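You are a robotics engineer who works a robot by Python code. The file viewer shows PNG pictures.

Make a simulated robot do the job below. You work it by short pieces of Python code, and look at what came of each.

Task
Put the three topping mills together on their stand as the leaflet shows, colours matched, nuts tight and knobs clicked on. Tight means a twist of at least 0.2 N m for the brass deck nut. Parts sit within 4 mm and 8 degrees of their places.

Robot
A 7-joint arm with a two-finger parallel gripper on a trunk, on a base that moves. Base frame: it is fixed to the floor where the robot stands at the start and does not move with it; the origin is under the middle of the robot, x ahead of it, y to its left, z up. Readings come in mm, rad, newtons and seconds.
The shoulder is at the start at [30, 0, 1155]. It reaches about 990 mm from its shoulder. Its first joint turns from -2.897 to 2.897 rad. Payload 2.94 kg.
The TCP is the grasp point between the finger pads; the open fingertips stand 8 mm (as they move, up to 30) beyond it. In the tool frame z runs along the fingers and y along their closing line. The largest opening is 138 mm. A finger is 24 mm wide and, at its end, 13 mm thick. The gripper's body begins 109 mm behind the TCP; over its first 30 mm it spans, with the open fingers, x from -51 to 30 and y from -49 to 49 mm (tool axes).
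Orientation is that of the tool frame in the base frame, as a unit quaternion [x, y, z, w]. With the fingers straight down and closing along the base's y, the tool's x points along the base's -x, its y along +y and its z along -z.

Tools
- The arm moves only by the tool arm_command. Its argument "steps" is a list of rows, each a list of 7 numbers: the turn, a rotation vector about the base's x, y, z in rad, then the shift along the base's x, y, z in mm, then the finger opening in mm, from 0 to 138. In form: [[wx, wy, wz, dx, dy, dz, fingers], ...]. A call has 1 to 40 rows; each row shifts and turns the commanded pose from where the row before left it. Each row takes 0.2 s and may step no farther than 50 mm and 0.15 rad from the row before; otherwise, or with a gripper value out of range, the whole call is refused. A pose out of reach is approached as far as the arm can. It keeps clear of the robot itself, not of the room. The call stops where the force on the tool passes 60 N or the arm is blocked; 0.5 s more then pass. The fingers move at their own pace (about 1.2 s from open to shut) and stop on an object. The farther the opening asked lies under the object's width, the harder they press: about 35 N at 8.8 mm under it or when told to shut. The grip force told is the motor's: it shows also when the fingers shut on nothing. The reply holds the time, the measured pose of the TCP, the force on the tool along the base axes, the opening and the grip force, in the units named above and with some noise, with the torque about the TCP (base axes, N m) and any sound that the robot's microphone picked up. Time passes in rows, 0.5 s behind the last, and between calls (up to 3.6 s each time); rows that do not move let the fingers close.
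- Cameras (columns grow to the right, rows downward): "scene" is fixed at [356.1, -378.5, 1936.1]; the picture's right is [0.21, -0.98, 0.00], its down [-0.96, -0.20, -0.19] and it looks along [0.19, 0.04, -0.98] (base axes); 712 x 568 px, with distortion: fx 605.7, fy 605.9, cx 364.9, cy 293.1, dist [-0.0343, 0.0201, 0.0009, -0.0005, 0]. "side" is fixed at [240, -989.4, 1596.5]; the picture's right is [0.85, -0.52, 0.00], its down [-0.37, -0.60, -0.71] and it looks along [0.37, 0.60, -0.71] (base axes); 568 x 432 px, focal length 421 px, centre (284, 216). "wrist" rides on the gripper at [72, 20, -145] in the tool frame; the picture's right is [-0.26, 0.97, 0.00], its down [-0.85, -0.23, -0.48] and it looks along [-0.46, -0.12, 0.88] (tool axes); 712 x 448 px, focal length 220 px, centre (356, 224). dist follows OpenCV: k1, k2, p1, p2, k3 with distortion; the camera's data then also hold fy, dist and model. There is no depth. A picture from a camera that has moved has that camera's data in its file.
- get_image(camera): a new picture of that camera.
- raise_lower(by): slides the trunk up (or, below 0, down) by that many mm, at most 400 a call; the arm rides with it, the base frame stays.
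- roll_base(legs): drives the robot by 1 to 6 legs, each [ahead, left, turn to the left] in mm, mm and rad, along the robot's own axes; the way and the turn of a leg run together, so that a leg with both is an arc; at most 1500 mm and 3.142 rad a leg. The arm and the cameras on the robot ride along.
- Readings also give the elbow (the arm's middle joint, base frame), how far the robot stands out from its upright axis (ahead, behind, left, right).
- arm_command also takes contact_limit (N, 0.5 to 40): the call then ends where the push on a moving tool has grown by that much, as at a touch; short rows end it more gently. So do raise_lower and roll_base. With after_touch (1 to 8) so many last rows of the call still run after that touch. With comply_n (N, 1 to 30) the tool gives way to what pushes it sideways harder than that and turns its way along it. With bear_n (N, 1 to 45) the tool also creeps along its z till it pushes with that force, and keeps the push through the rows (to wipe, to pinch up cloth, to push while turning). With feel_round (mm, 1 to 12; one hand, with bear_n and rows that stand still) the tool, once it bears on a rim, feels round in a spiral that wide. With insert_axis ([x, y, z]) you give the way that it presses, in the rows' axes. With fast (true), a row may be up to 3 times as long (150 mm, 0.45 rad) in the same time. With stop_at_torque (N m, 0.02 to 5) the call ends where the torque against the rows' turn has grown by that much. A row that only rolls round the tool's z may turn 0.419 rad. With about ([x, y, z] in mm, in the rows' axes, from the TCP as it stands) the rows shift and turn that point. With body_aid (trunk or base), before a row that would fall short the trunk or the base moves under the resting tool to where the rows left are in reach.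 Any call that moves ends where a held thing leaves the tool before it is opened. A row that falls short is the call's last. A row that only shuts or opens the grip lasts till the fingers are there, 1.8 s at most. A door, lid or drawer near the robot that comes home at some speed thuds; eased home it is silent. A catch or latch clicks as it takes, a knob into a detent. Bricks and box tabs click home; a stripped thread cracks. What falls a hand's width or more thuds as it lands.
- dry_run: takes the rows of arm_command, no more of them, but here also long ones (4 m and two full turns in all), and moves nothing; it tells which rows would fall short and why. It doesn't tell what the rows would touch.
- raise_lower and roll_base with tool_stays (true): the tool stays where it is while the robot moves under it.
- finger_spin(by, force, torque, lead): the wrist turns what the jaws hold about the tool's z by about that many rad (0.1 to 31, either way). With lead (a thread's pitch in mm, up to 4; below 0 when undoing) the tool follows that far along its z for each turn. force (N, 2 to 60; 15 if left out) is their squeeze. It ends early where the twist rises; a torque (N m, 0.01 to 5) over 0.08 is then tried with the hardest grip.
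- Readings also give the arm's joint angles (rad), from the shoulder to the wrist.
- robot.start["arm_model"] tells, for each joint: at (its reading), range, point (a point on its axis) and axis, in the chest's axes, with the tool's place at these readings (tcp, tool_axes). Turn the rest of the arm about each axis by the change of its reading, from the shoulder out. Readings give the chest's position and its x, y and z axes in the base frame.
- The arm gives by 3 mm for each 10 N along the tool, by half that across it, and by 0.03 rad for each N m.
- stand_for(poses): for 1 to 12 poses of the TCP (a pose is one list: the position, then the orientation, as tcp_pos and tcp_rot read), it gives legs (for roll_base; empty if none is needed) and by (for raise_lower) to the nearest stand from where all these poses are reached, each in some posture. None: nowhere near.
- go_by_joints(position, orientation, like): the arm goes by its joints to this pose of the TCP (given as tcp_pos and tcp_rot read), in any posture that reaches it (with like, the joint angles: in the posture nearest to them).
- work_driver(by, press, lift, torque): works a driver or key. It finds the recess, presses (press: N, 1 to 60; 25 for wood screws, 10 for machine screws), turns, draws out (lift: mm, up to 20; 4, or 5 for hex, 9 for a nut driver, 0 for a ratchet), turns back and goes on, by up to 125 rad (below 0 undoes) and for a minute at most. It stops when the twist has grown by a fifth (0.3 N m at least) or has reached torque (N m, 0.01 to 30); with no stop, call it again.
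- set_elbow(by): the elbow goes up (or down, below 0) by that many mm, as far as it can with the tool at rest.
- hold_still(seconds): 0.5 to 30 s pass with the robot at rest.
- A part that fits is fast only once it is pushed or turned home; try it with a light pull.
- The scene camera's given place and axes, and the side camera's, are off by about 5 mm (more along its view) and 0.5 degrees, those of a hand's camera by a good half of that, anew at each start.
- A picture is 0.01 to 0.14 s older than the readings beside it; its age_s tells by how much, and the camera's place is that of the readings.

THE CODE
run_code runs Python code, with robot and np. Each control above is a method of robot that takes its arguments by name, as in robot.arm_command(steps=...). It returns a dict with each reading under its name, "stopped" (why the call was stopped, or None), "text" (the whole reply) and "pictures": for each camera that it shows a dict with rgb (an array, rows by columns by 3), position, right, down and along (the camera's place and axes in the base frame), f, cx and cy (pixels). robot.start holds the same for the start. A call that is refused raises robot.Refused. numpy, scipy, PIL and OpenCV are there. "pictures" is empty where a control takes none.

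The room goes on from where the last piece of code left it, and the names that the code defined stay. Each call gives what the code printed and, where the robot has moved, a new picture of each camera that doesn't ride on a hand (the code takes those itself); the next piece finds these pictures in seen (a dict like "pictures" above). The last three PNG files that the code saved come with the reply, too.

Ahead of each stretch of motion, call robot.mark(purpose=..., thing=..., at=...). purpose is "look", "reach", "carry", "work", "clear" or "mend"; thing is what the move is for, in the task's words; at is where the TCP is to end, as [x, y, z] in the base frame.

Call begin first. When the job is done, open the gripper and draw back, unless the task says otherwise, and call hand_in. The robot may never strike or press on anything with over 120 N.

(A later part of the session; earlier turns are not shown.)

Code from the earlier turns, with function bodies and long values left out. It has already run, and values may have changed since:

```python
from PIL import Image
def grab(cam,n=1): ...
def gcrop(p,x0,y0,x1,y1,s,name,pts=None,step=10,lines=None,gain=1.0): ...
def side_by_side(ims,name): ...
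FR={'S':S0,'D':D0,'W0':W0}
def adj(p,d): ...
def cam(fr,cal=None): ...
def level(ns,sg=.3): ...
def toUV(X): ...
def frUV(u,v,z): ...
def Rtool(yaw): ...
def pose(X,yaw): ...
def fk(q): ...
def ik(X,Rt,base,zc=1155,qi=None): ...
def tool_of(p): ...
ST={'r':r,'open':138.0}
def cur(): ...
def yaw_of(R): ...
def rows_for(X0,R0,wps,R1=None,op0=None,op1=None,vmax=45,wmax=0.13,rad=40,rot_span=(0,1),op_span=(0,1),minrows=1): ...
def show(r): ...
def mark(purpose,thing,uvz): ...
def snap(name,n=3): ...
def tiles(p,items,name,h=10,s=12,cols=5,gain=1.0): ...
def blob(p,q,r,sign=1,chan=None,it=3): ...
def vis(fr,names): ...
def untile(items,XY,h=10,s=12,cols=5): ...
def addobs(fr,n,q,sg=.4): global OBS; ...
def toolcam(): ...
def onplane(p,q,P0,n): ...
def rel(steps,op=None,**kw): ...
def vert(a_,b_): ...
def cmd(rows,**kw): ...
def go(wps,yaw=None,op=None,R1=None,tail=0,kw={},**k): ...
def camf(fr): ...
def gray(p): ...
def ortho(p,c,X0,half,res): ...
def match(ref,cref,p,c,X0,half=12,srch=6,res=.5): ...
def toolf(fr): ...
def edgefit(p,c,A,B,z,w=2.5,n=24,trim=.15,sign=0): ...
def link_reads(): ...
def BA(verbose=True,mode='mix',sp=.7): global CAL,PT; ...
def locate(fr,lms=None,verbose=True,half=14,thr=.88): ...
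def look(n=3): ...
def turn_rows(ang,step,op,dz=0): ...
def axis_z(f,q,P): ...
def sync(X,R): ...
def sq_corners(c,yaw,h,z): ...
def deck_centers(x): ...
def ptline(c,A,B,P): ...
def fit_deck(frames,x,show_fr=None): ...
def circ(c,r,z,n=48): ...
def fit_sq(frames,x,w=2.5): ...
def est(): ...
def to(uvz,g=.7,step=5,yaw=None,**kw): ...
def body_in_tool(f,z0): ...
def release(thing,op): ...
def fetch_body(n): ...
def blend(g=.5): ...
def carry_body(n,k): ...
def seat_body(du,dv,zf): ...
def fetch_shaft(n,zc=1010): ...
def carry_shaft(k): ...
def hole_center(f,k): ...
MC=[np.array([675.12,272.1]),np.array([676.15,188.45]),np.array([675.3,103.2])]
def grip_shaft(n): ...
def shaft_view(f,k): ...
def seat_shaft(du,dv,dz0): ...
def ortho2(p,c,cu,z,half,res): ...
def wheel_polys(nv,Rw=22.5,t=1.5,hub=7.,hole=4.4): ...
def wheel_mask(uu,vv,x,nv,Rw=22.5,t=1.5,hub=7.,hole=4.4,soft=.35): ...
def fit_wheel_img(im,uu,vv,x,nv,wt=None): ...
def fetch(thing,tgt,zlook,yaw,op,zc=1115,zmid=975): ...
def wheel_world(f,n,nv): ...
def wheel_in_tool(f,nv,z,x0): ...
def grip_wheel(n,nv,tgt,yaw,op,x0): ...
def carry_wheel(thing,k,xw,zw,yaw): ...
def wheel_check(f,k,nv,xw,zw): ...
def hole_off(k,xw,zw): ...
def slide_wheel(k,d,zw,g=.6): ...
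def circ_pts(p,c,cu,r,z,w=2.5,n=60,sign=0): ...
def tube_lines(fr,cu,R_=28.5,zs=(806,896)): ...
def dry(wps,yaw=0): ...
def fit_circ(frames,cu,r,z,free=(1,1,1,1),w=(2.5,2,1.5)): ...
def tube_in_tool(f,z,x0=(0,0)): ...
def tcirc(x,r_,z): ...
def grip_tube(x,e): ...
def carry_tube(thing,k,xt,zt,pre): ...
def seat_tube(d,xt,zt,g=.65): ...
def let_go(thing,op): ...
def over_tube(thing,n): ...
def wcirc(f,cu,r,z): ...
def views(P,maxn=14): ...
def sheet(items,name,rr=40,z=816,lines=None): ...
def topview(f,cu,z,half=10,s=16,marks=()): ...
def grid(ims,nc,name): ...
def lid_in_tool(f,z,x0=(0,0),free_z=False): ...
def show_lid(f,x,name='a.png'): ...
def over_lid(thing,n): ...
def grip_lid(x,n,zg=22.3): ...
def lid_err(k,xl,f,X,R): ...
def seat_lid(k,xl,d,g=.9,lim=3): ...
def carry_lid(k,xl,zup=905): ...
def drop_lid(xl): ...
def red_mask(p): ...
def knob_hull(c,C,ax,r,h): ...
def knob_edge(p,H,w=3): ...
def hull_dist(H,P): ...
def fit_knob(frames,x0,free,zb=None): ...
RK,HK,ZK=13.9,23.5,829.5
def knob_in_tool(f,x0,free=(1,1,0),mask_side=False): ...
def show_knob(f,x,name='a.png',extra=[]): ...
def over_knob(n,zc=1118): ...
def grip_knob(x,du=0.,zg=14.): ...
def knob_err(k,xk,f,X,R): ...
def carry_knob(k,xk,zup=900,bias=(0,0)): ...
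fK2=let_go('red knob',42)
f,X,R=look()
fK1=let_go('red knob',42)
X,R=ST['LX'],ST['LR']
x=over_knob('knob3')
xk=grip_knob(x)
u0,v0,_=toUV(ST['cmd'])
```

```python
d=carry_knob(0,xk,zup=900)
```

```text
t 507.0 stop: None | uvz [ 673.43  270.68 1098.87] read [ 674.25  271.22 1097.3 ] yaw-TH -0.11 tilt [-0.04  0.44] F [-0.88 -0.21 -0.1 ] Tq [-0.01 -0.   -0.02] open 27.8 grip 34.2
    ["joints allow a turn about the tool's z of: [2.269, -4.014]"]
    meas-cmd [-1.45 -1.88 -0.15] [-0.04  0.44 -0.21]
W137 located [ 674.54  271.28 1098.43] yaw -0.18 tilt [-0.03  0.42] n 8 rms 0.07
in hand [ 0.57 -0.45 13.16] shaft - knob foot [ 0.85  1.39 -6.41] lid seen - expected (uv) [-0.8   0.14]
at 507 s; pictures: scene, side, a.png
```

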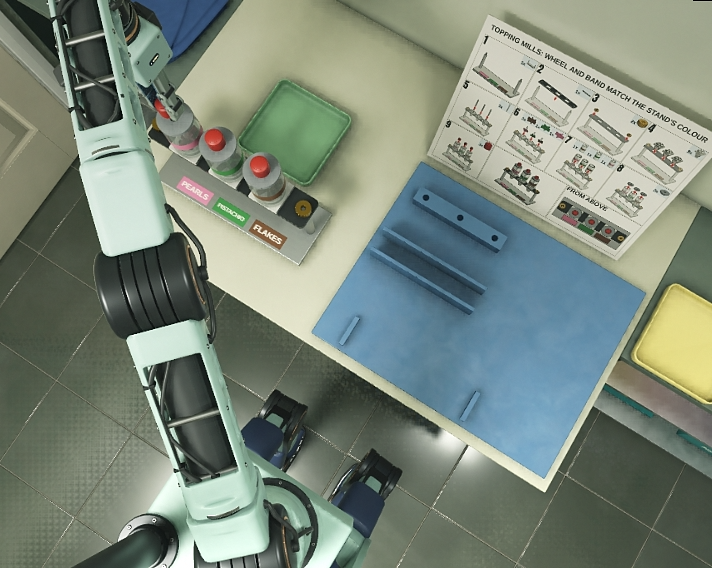

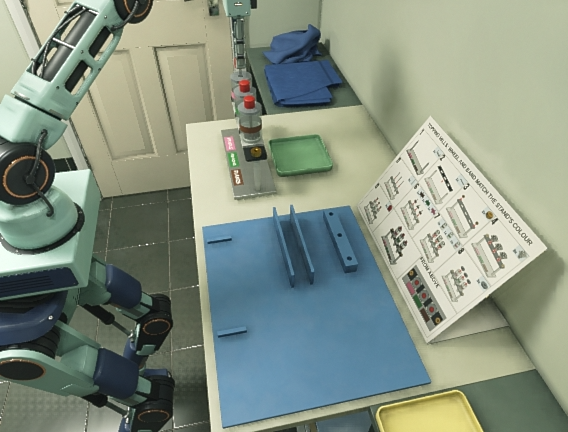

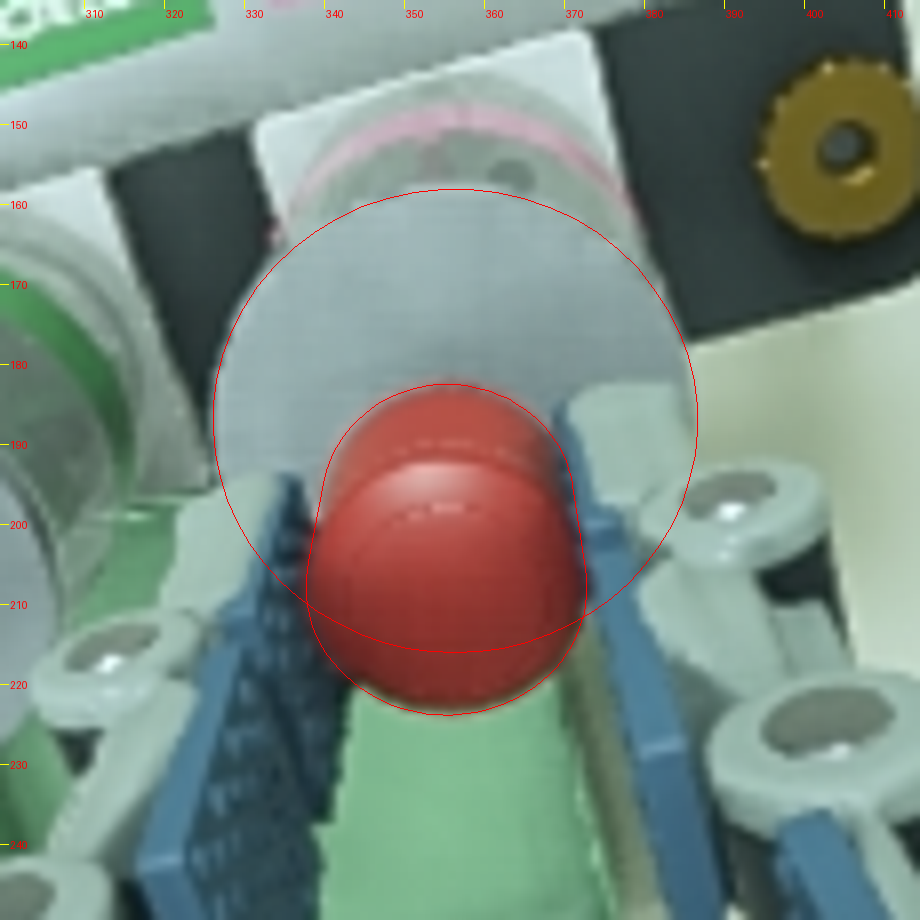

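```python
rel([(.45,.7,-2),(0,0,-2)],contact_limit=3)
f,X,R=look(); d=knob_err(0,xk,f,X,R)
```

```text
t 507.7 stop: None | uvz [ 674.56  271.66 1095.54] read [ 675.57  272.86 1093.6 ] yaw-TH -0.10 tilt [-0.07  0.31] F [ 0.17 -0.47  0.1 ] Tq [-0.02  0.02  0.01] open 27.8 grip 34.4
    ["joints allow a turn about the tool's z of: [2.269, -4.014]"]
    meas-cmd [-0.77 -1.6   0.52] [-0.07  0.31 -0.2 ]
W138 located [ 675.05  273.28 1094.77] yaw -0.17 tilt [-0.03  0.31] n 8 rms 0.06
in hand [ 0.55 -0.47 13.16] shaft - knob foot [ 0.25 -0.6  -2.75] lid seen - expected (uv) [-1.12  0.5 ]
at 508 s; pictures: scene, side, a.png
```

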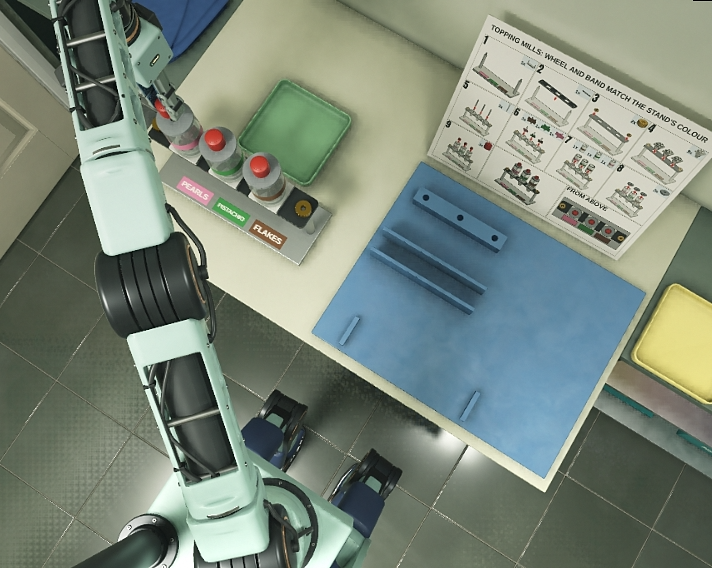

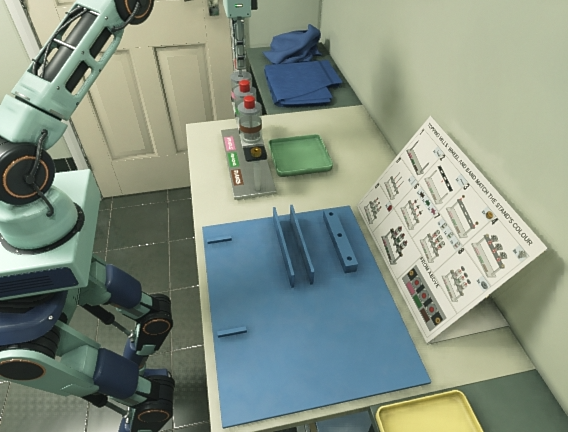

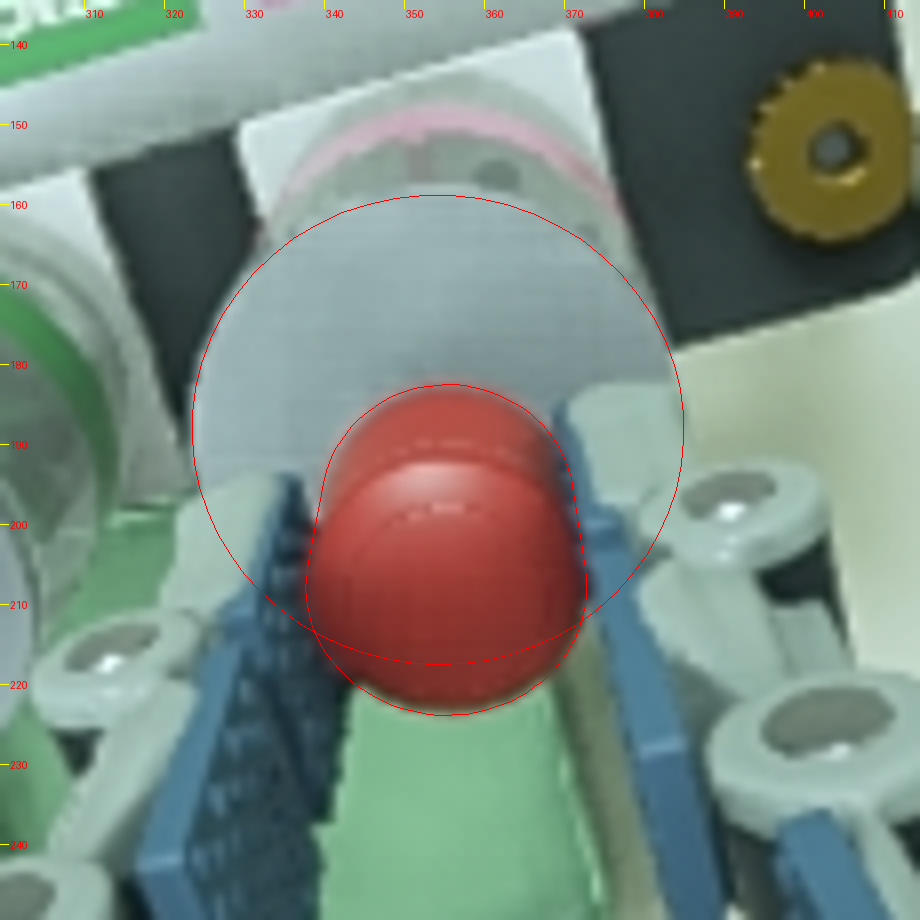

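```python
mark('work','red knob',(675.2,272.7,1072.5))
r=rel([(.1,-.45,-1.5),(0,0,-2),(0,0,-2.5)]+[(0,0,-3.6)]*4,contact_limit=4)
f,X,R=look(); d=knob_err(0,xk,f,X,R)
if d[2]>14:
    r=rel([(0,0,-2)]*8,contact_limit=16)
    f,X,R=look(); d=knob_err(0,xk,f,X,R)
```

```text
t 509.6 stop: None | uvz [ 675.22  271.59 1074.68] read [ 674.71  270.53 1074.4 ] yaw-TH -0.16 tilt [-0.09  0.36] F [-0.03  0.09 -0.5 ] Tq [ 0.03  0.01 -0.02] open 27.8 grip 34.6
    ["joints allow a turn about the tool's z of: [2.269, -4.014]"]
    meas-cmd [-0.21 -1.22  0.06] [-0.09  0.36 -0.26]
W139 located [ 674.54  271.84 1074.1 ] yaw -0.18 tilt [-0.04  0.37] n 8 rms 0.05
in hand [ 0.54 -0.47 13.16] shaft - knob foot [ 0.79  0.85 17.92] lid seen - expected (uv) [-0.44  0.94]
t 511.6 stop: stopped in row 8: the force on the tool changed by as much as was asked; the commanded pose now lies on the row's line, as far along as the tool got | uvz [ 675.01  271.91 1072.14] read [ 676.04  271.86 1071.8 ] yaw-TH -0.05 tilt [0.11 0.34] F [ 0.52 -0.56  3.4 ] Tq [0.03 0.   0.02] open 27.8 grip 34.8
    ["joints allow a turn about the tool's z of: [2.269, -4.014]", 'heard: snap', "stopped in row 8: the force on the tool changed by as much as was asked; the commanded pose now lies on the row's line, as far along as the tool got"]
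    meas-cmd [0. 0. 0.] [0. 0. 0.]
W140 located [ 675.43  271.92 1072.38] yaw -0.16 tilt [0.11 0.34] n 8 rms 0.08
in hand [ 0.49 -0.48 13.16] shaft - knob foot [-0.17  0.69 19.64] lid seen - expected (uv) [-0.1   0.19]
at 512 s; pictures: scene, side, a.png
```

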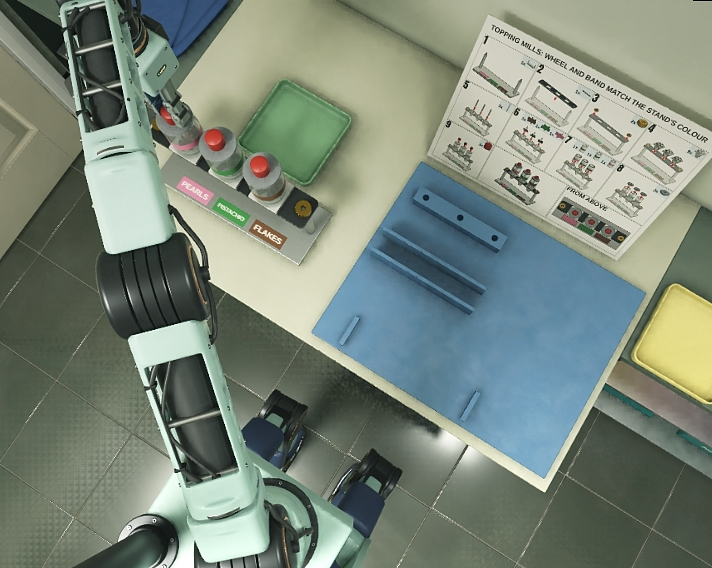

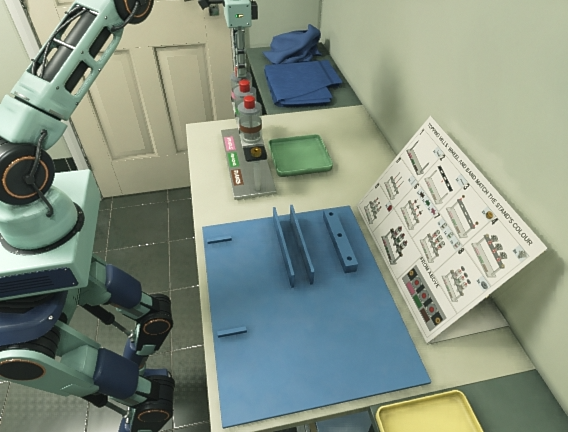

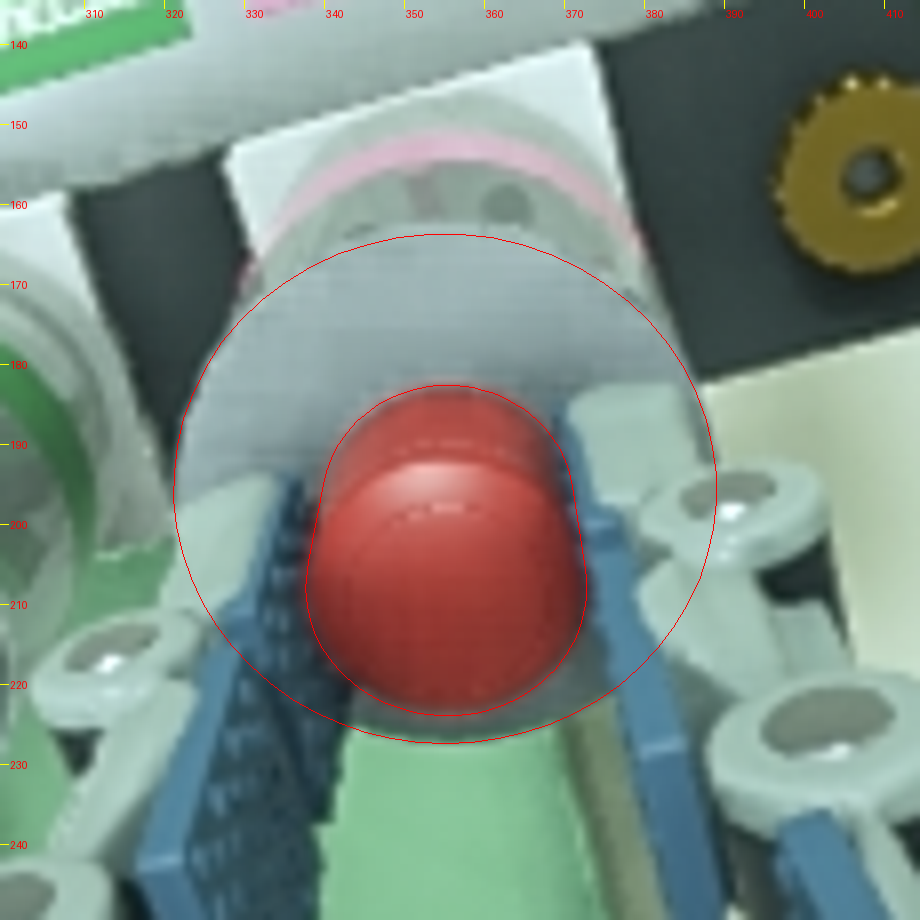

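```python
mark('clear','red knob',(575,0,1135)); est(); rel([(0,0,0)],op=44)
fK0,X,R=look(); blend(.4)
u0,v0,_=toUV(ST['cmd'])
go([(u0,v0,1118),(610,200,1132),(575,0,1135)],yaw=0,op=80,rad=[18,50],op_span=(.25,.9))
fE,X,R=look(6)
Image.fromarray(FR[fE]['rgb']).resize((1424,896),Image.BICUBIC).save('a.png')
p=grab('scene',6); gcrop(p,130,70,370,280,5,'b.png')
p2=grab('side',6); gcrop(p2,200,55,340,210,6,'c.png')
```

```text
t 512.4 stop: None | uvz [ 674.85  271.74 1071.08] read [ 676.48  270.64 1070.6 ] yaw-TH -0.13 tilt [-0.03  0.35] F [ 0.9  -0.42 -1.2 ] Tq [-0.    0.01 -0.01] open 44.3 grip 0.1
    ['mean force: [0.34, 0.22, 0.91]', "joints allow a turn about the tool's z of: [2.269, -4.014]"]
    meas-cmd [-0.58 -0.18 -1.3 ] [-0.14  0.01  0.03]
W141 located [ 675.53  272.13 1070.95] yaw -0.20 tilt [0.   0.36] n 8 rms 0.07
t 515.0 stop: None | uvz [ 576.62    0.44 1134.08] read [ 576.26   -0.3  1132.1 ] yaw-TH 0.44 tilt [ 0.09 -0.24] F [ 0.83 -0.23 -0.8 ] Tq [-0.   -0.02 -0.01] open 79.5 grip 0.0
    ["joints allow a turn about the tool's z of: [2.443, -3.491]"]
    meas-cmd [ 1.62  0.44 -0.92] [ 0.09 -0.24  0.44]
W142 located [ 576.98    0.62 1133.69] yaw 0.41 tilt [ 0.14 -0.27] n 2 rms 0.09
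at 515 s; pictures: scene, side, a.png, b.png, c.png
```

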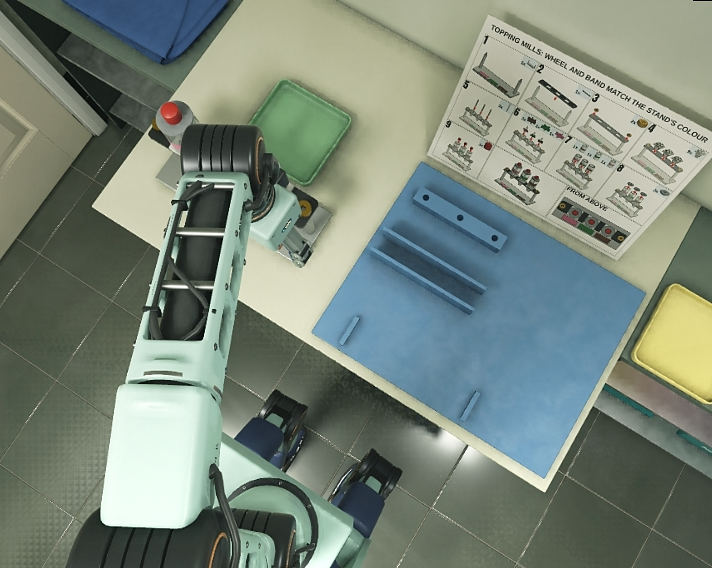

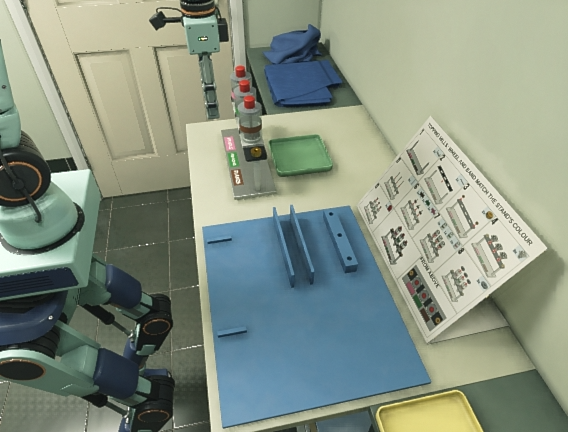

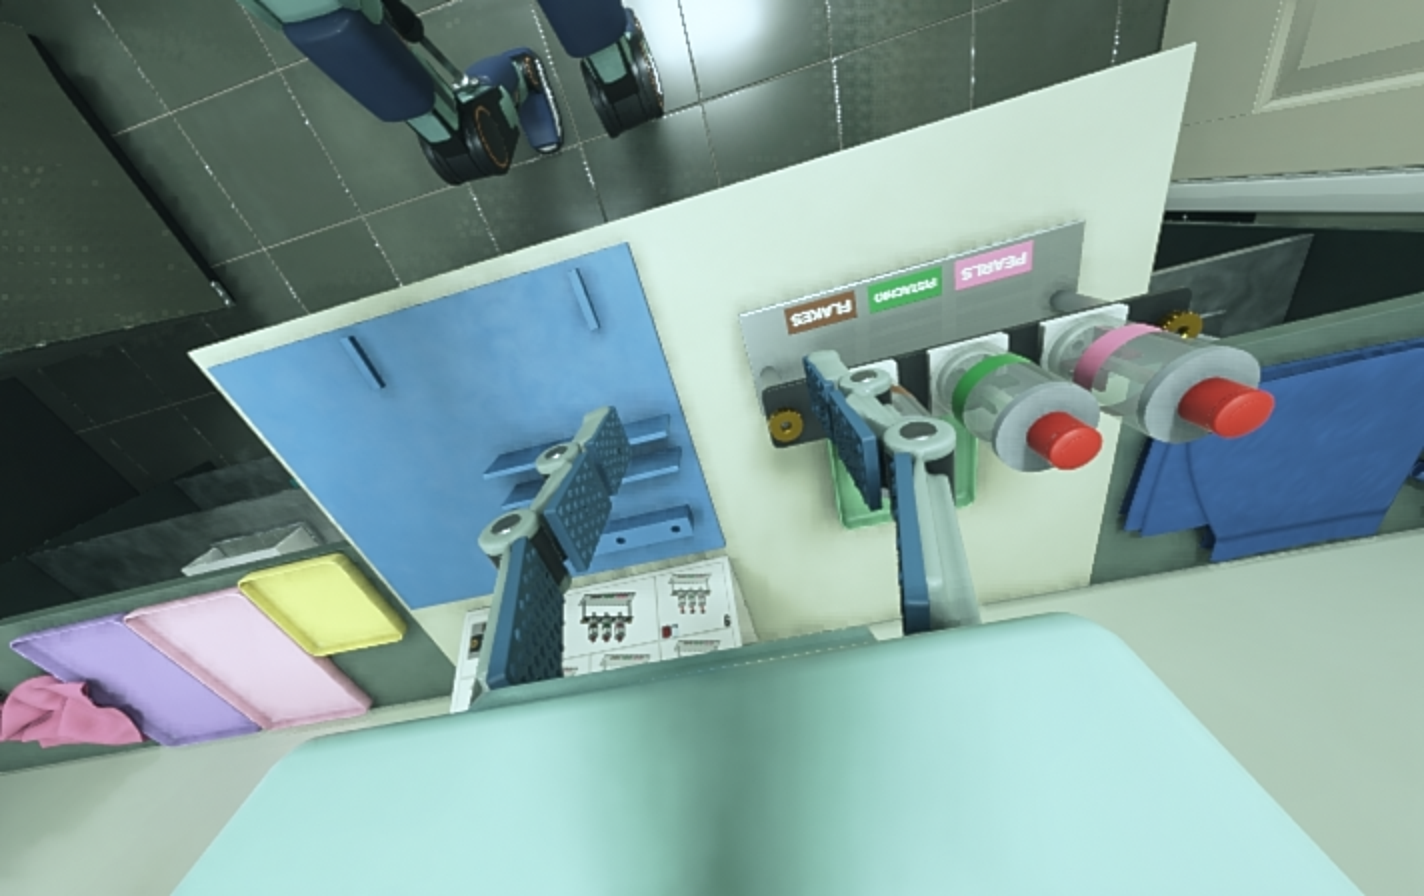

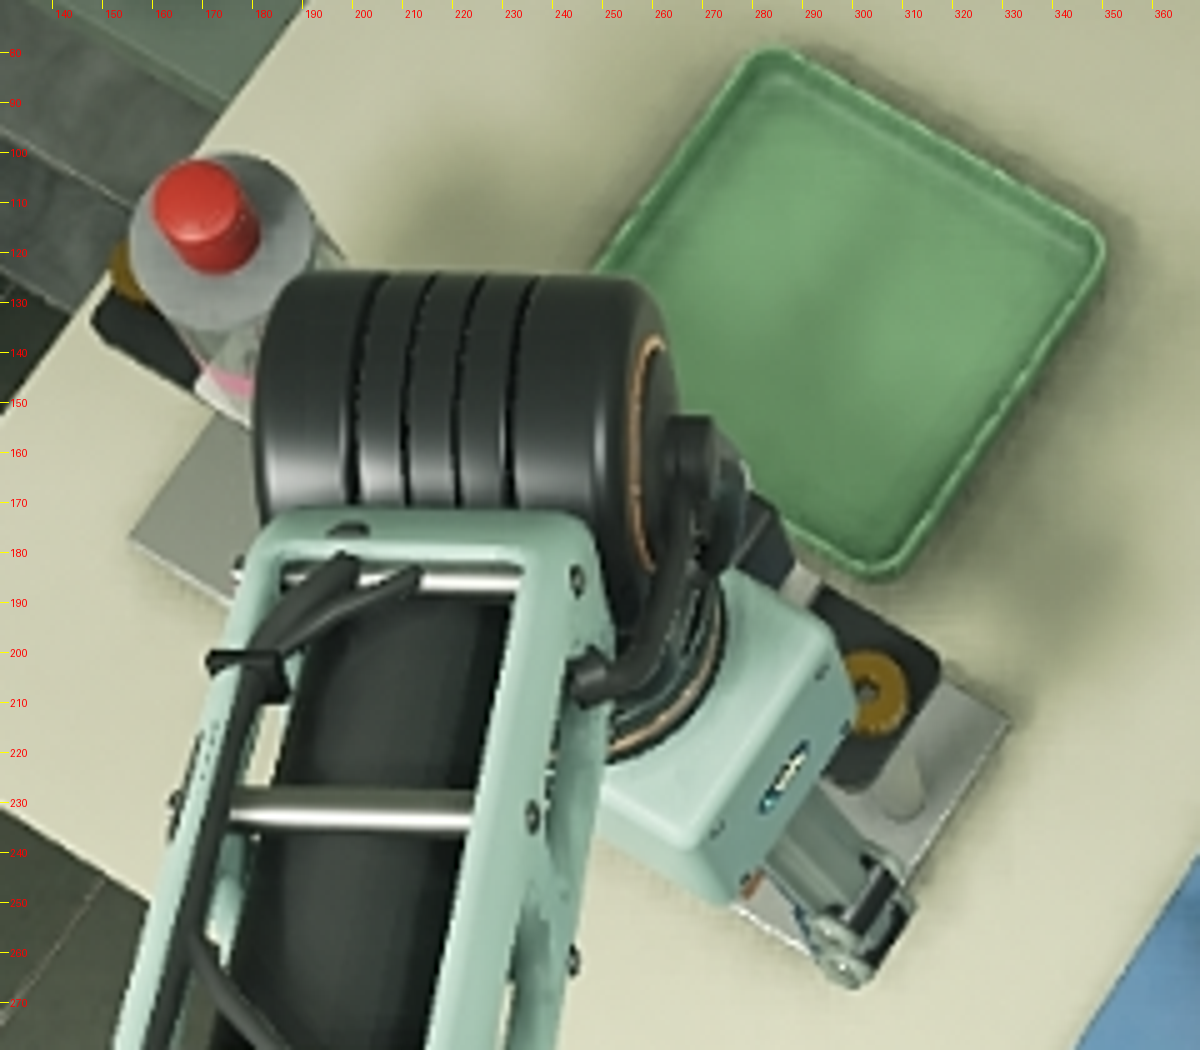

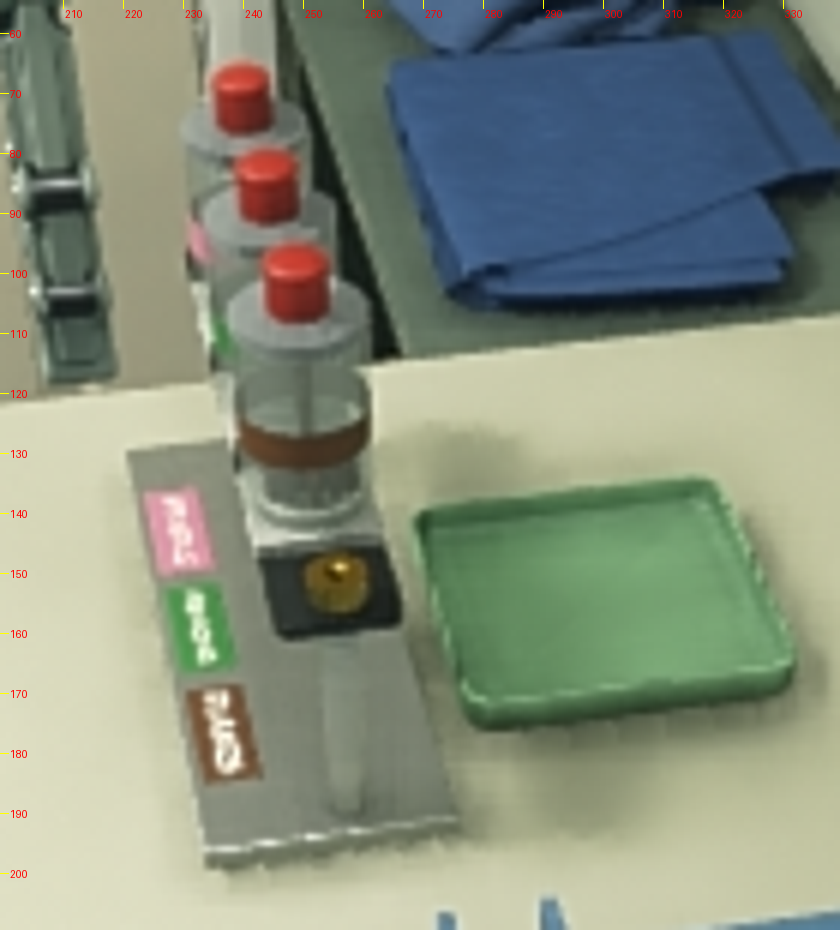

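```python
L=[]
up=np.array([0,0,1.])
for k in range(3):
    c=MC[k]
    L+= [wcirc(fE,c,30,1035.5),wcirc(fE,c,30,939.7)]
    H=knob_hull(camf(fE),frUV(c[0],c[1],1059.3),up,RK,HK); L.append(np.r_[H,H[:1]])
gcrop(FR[fE],440,135,650,250,6.5,'a.png',lines=L)
for k,fs in [(0,[fK0,fE]),(1,[fK1,fK0,fE,'W137']),(2,[fK2,fK1,'W130','W137'])]:
    print(k,MC[k],fit_knob(fs,[MC[k][0],MC[k][1],1059.3,RK,HK],(1,1,1,0,0)))
```

```text
0 [675.12 272.1 ] [ 674.74  272.79 1060.36   13.9    23.5 ]
1 [676.15 188.45] [ 674.66  187.5  1059.64   13.9    23.5 ]
2 [675.3 103.2] [ 675.22  102.38 1059.84   13.9    23.5 ]
at 515 s; pictures: a.png
```

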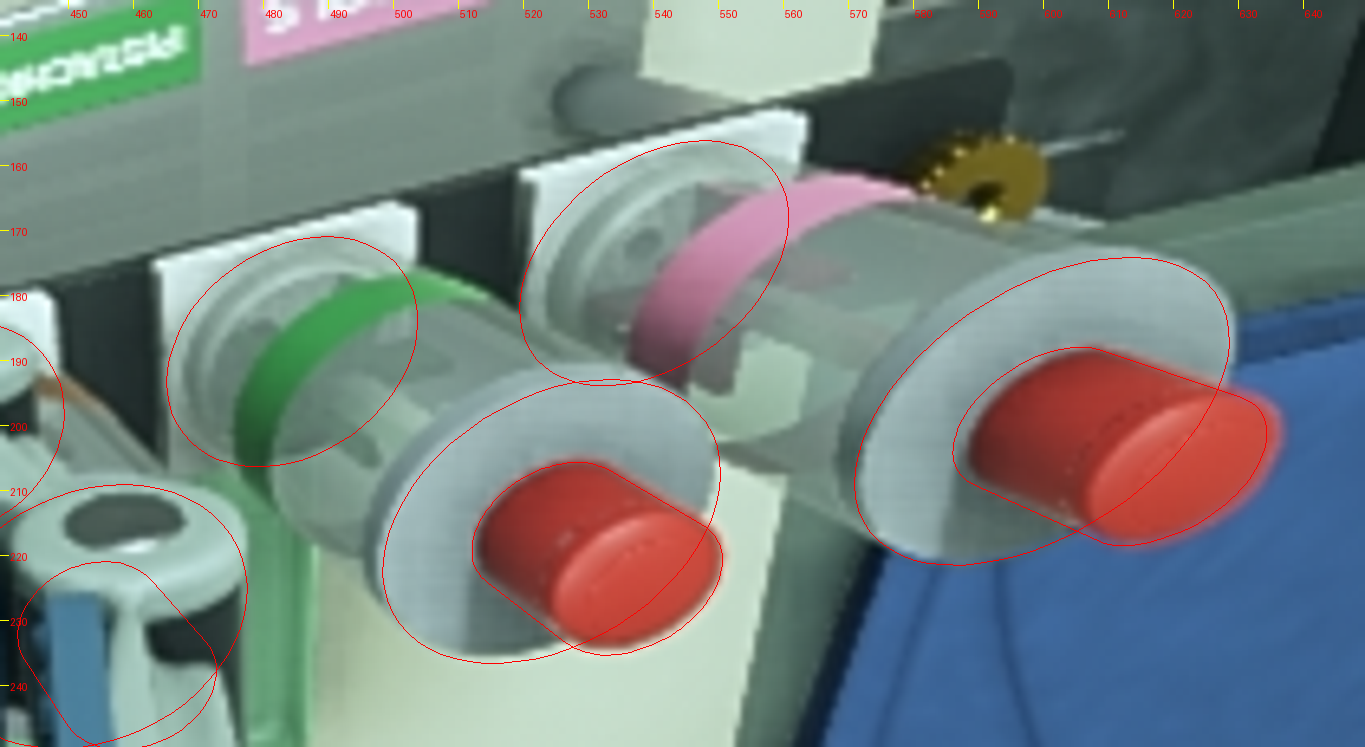

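Request:
hand_in()

```text
Handed in.
```

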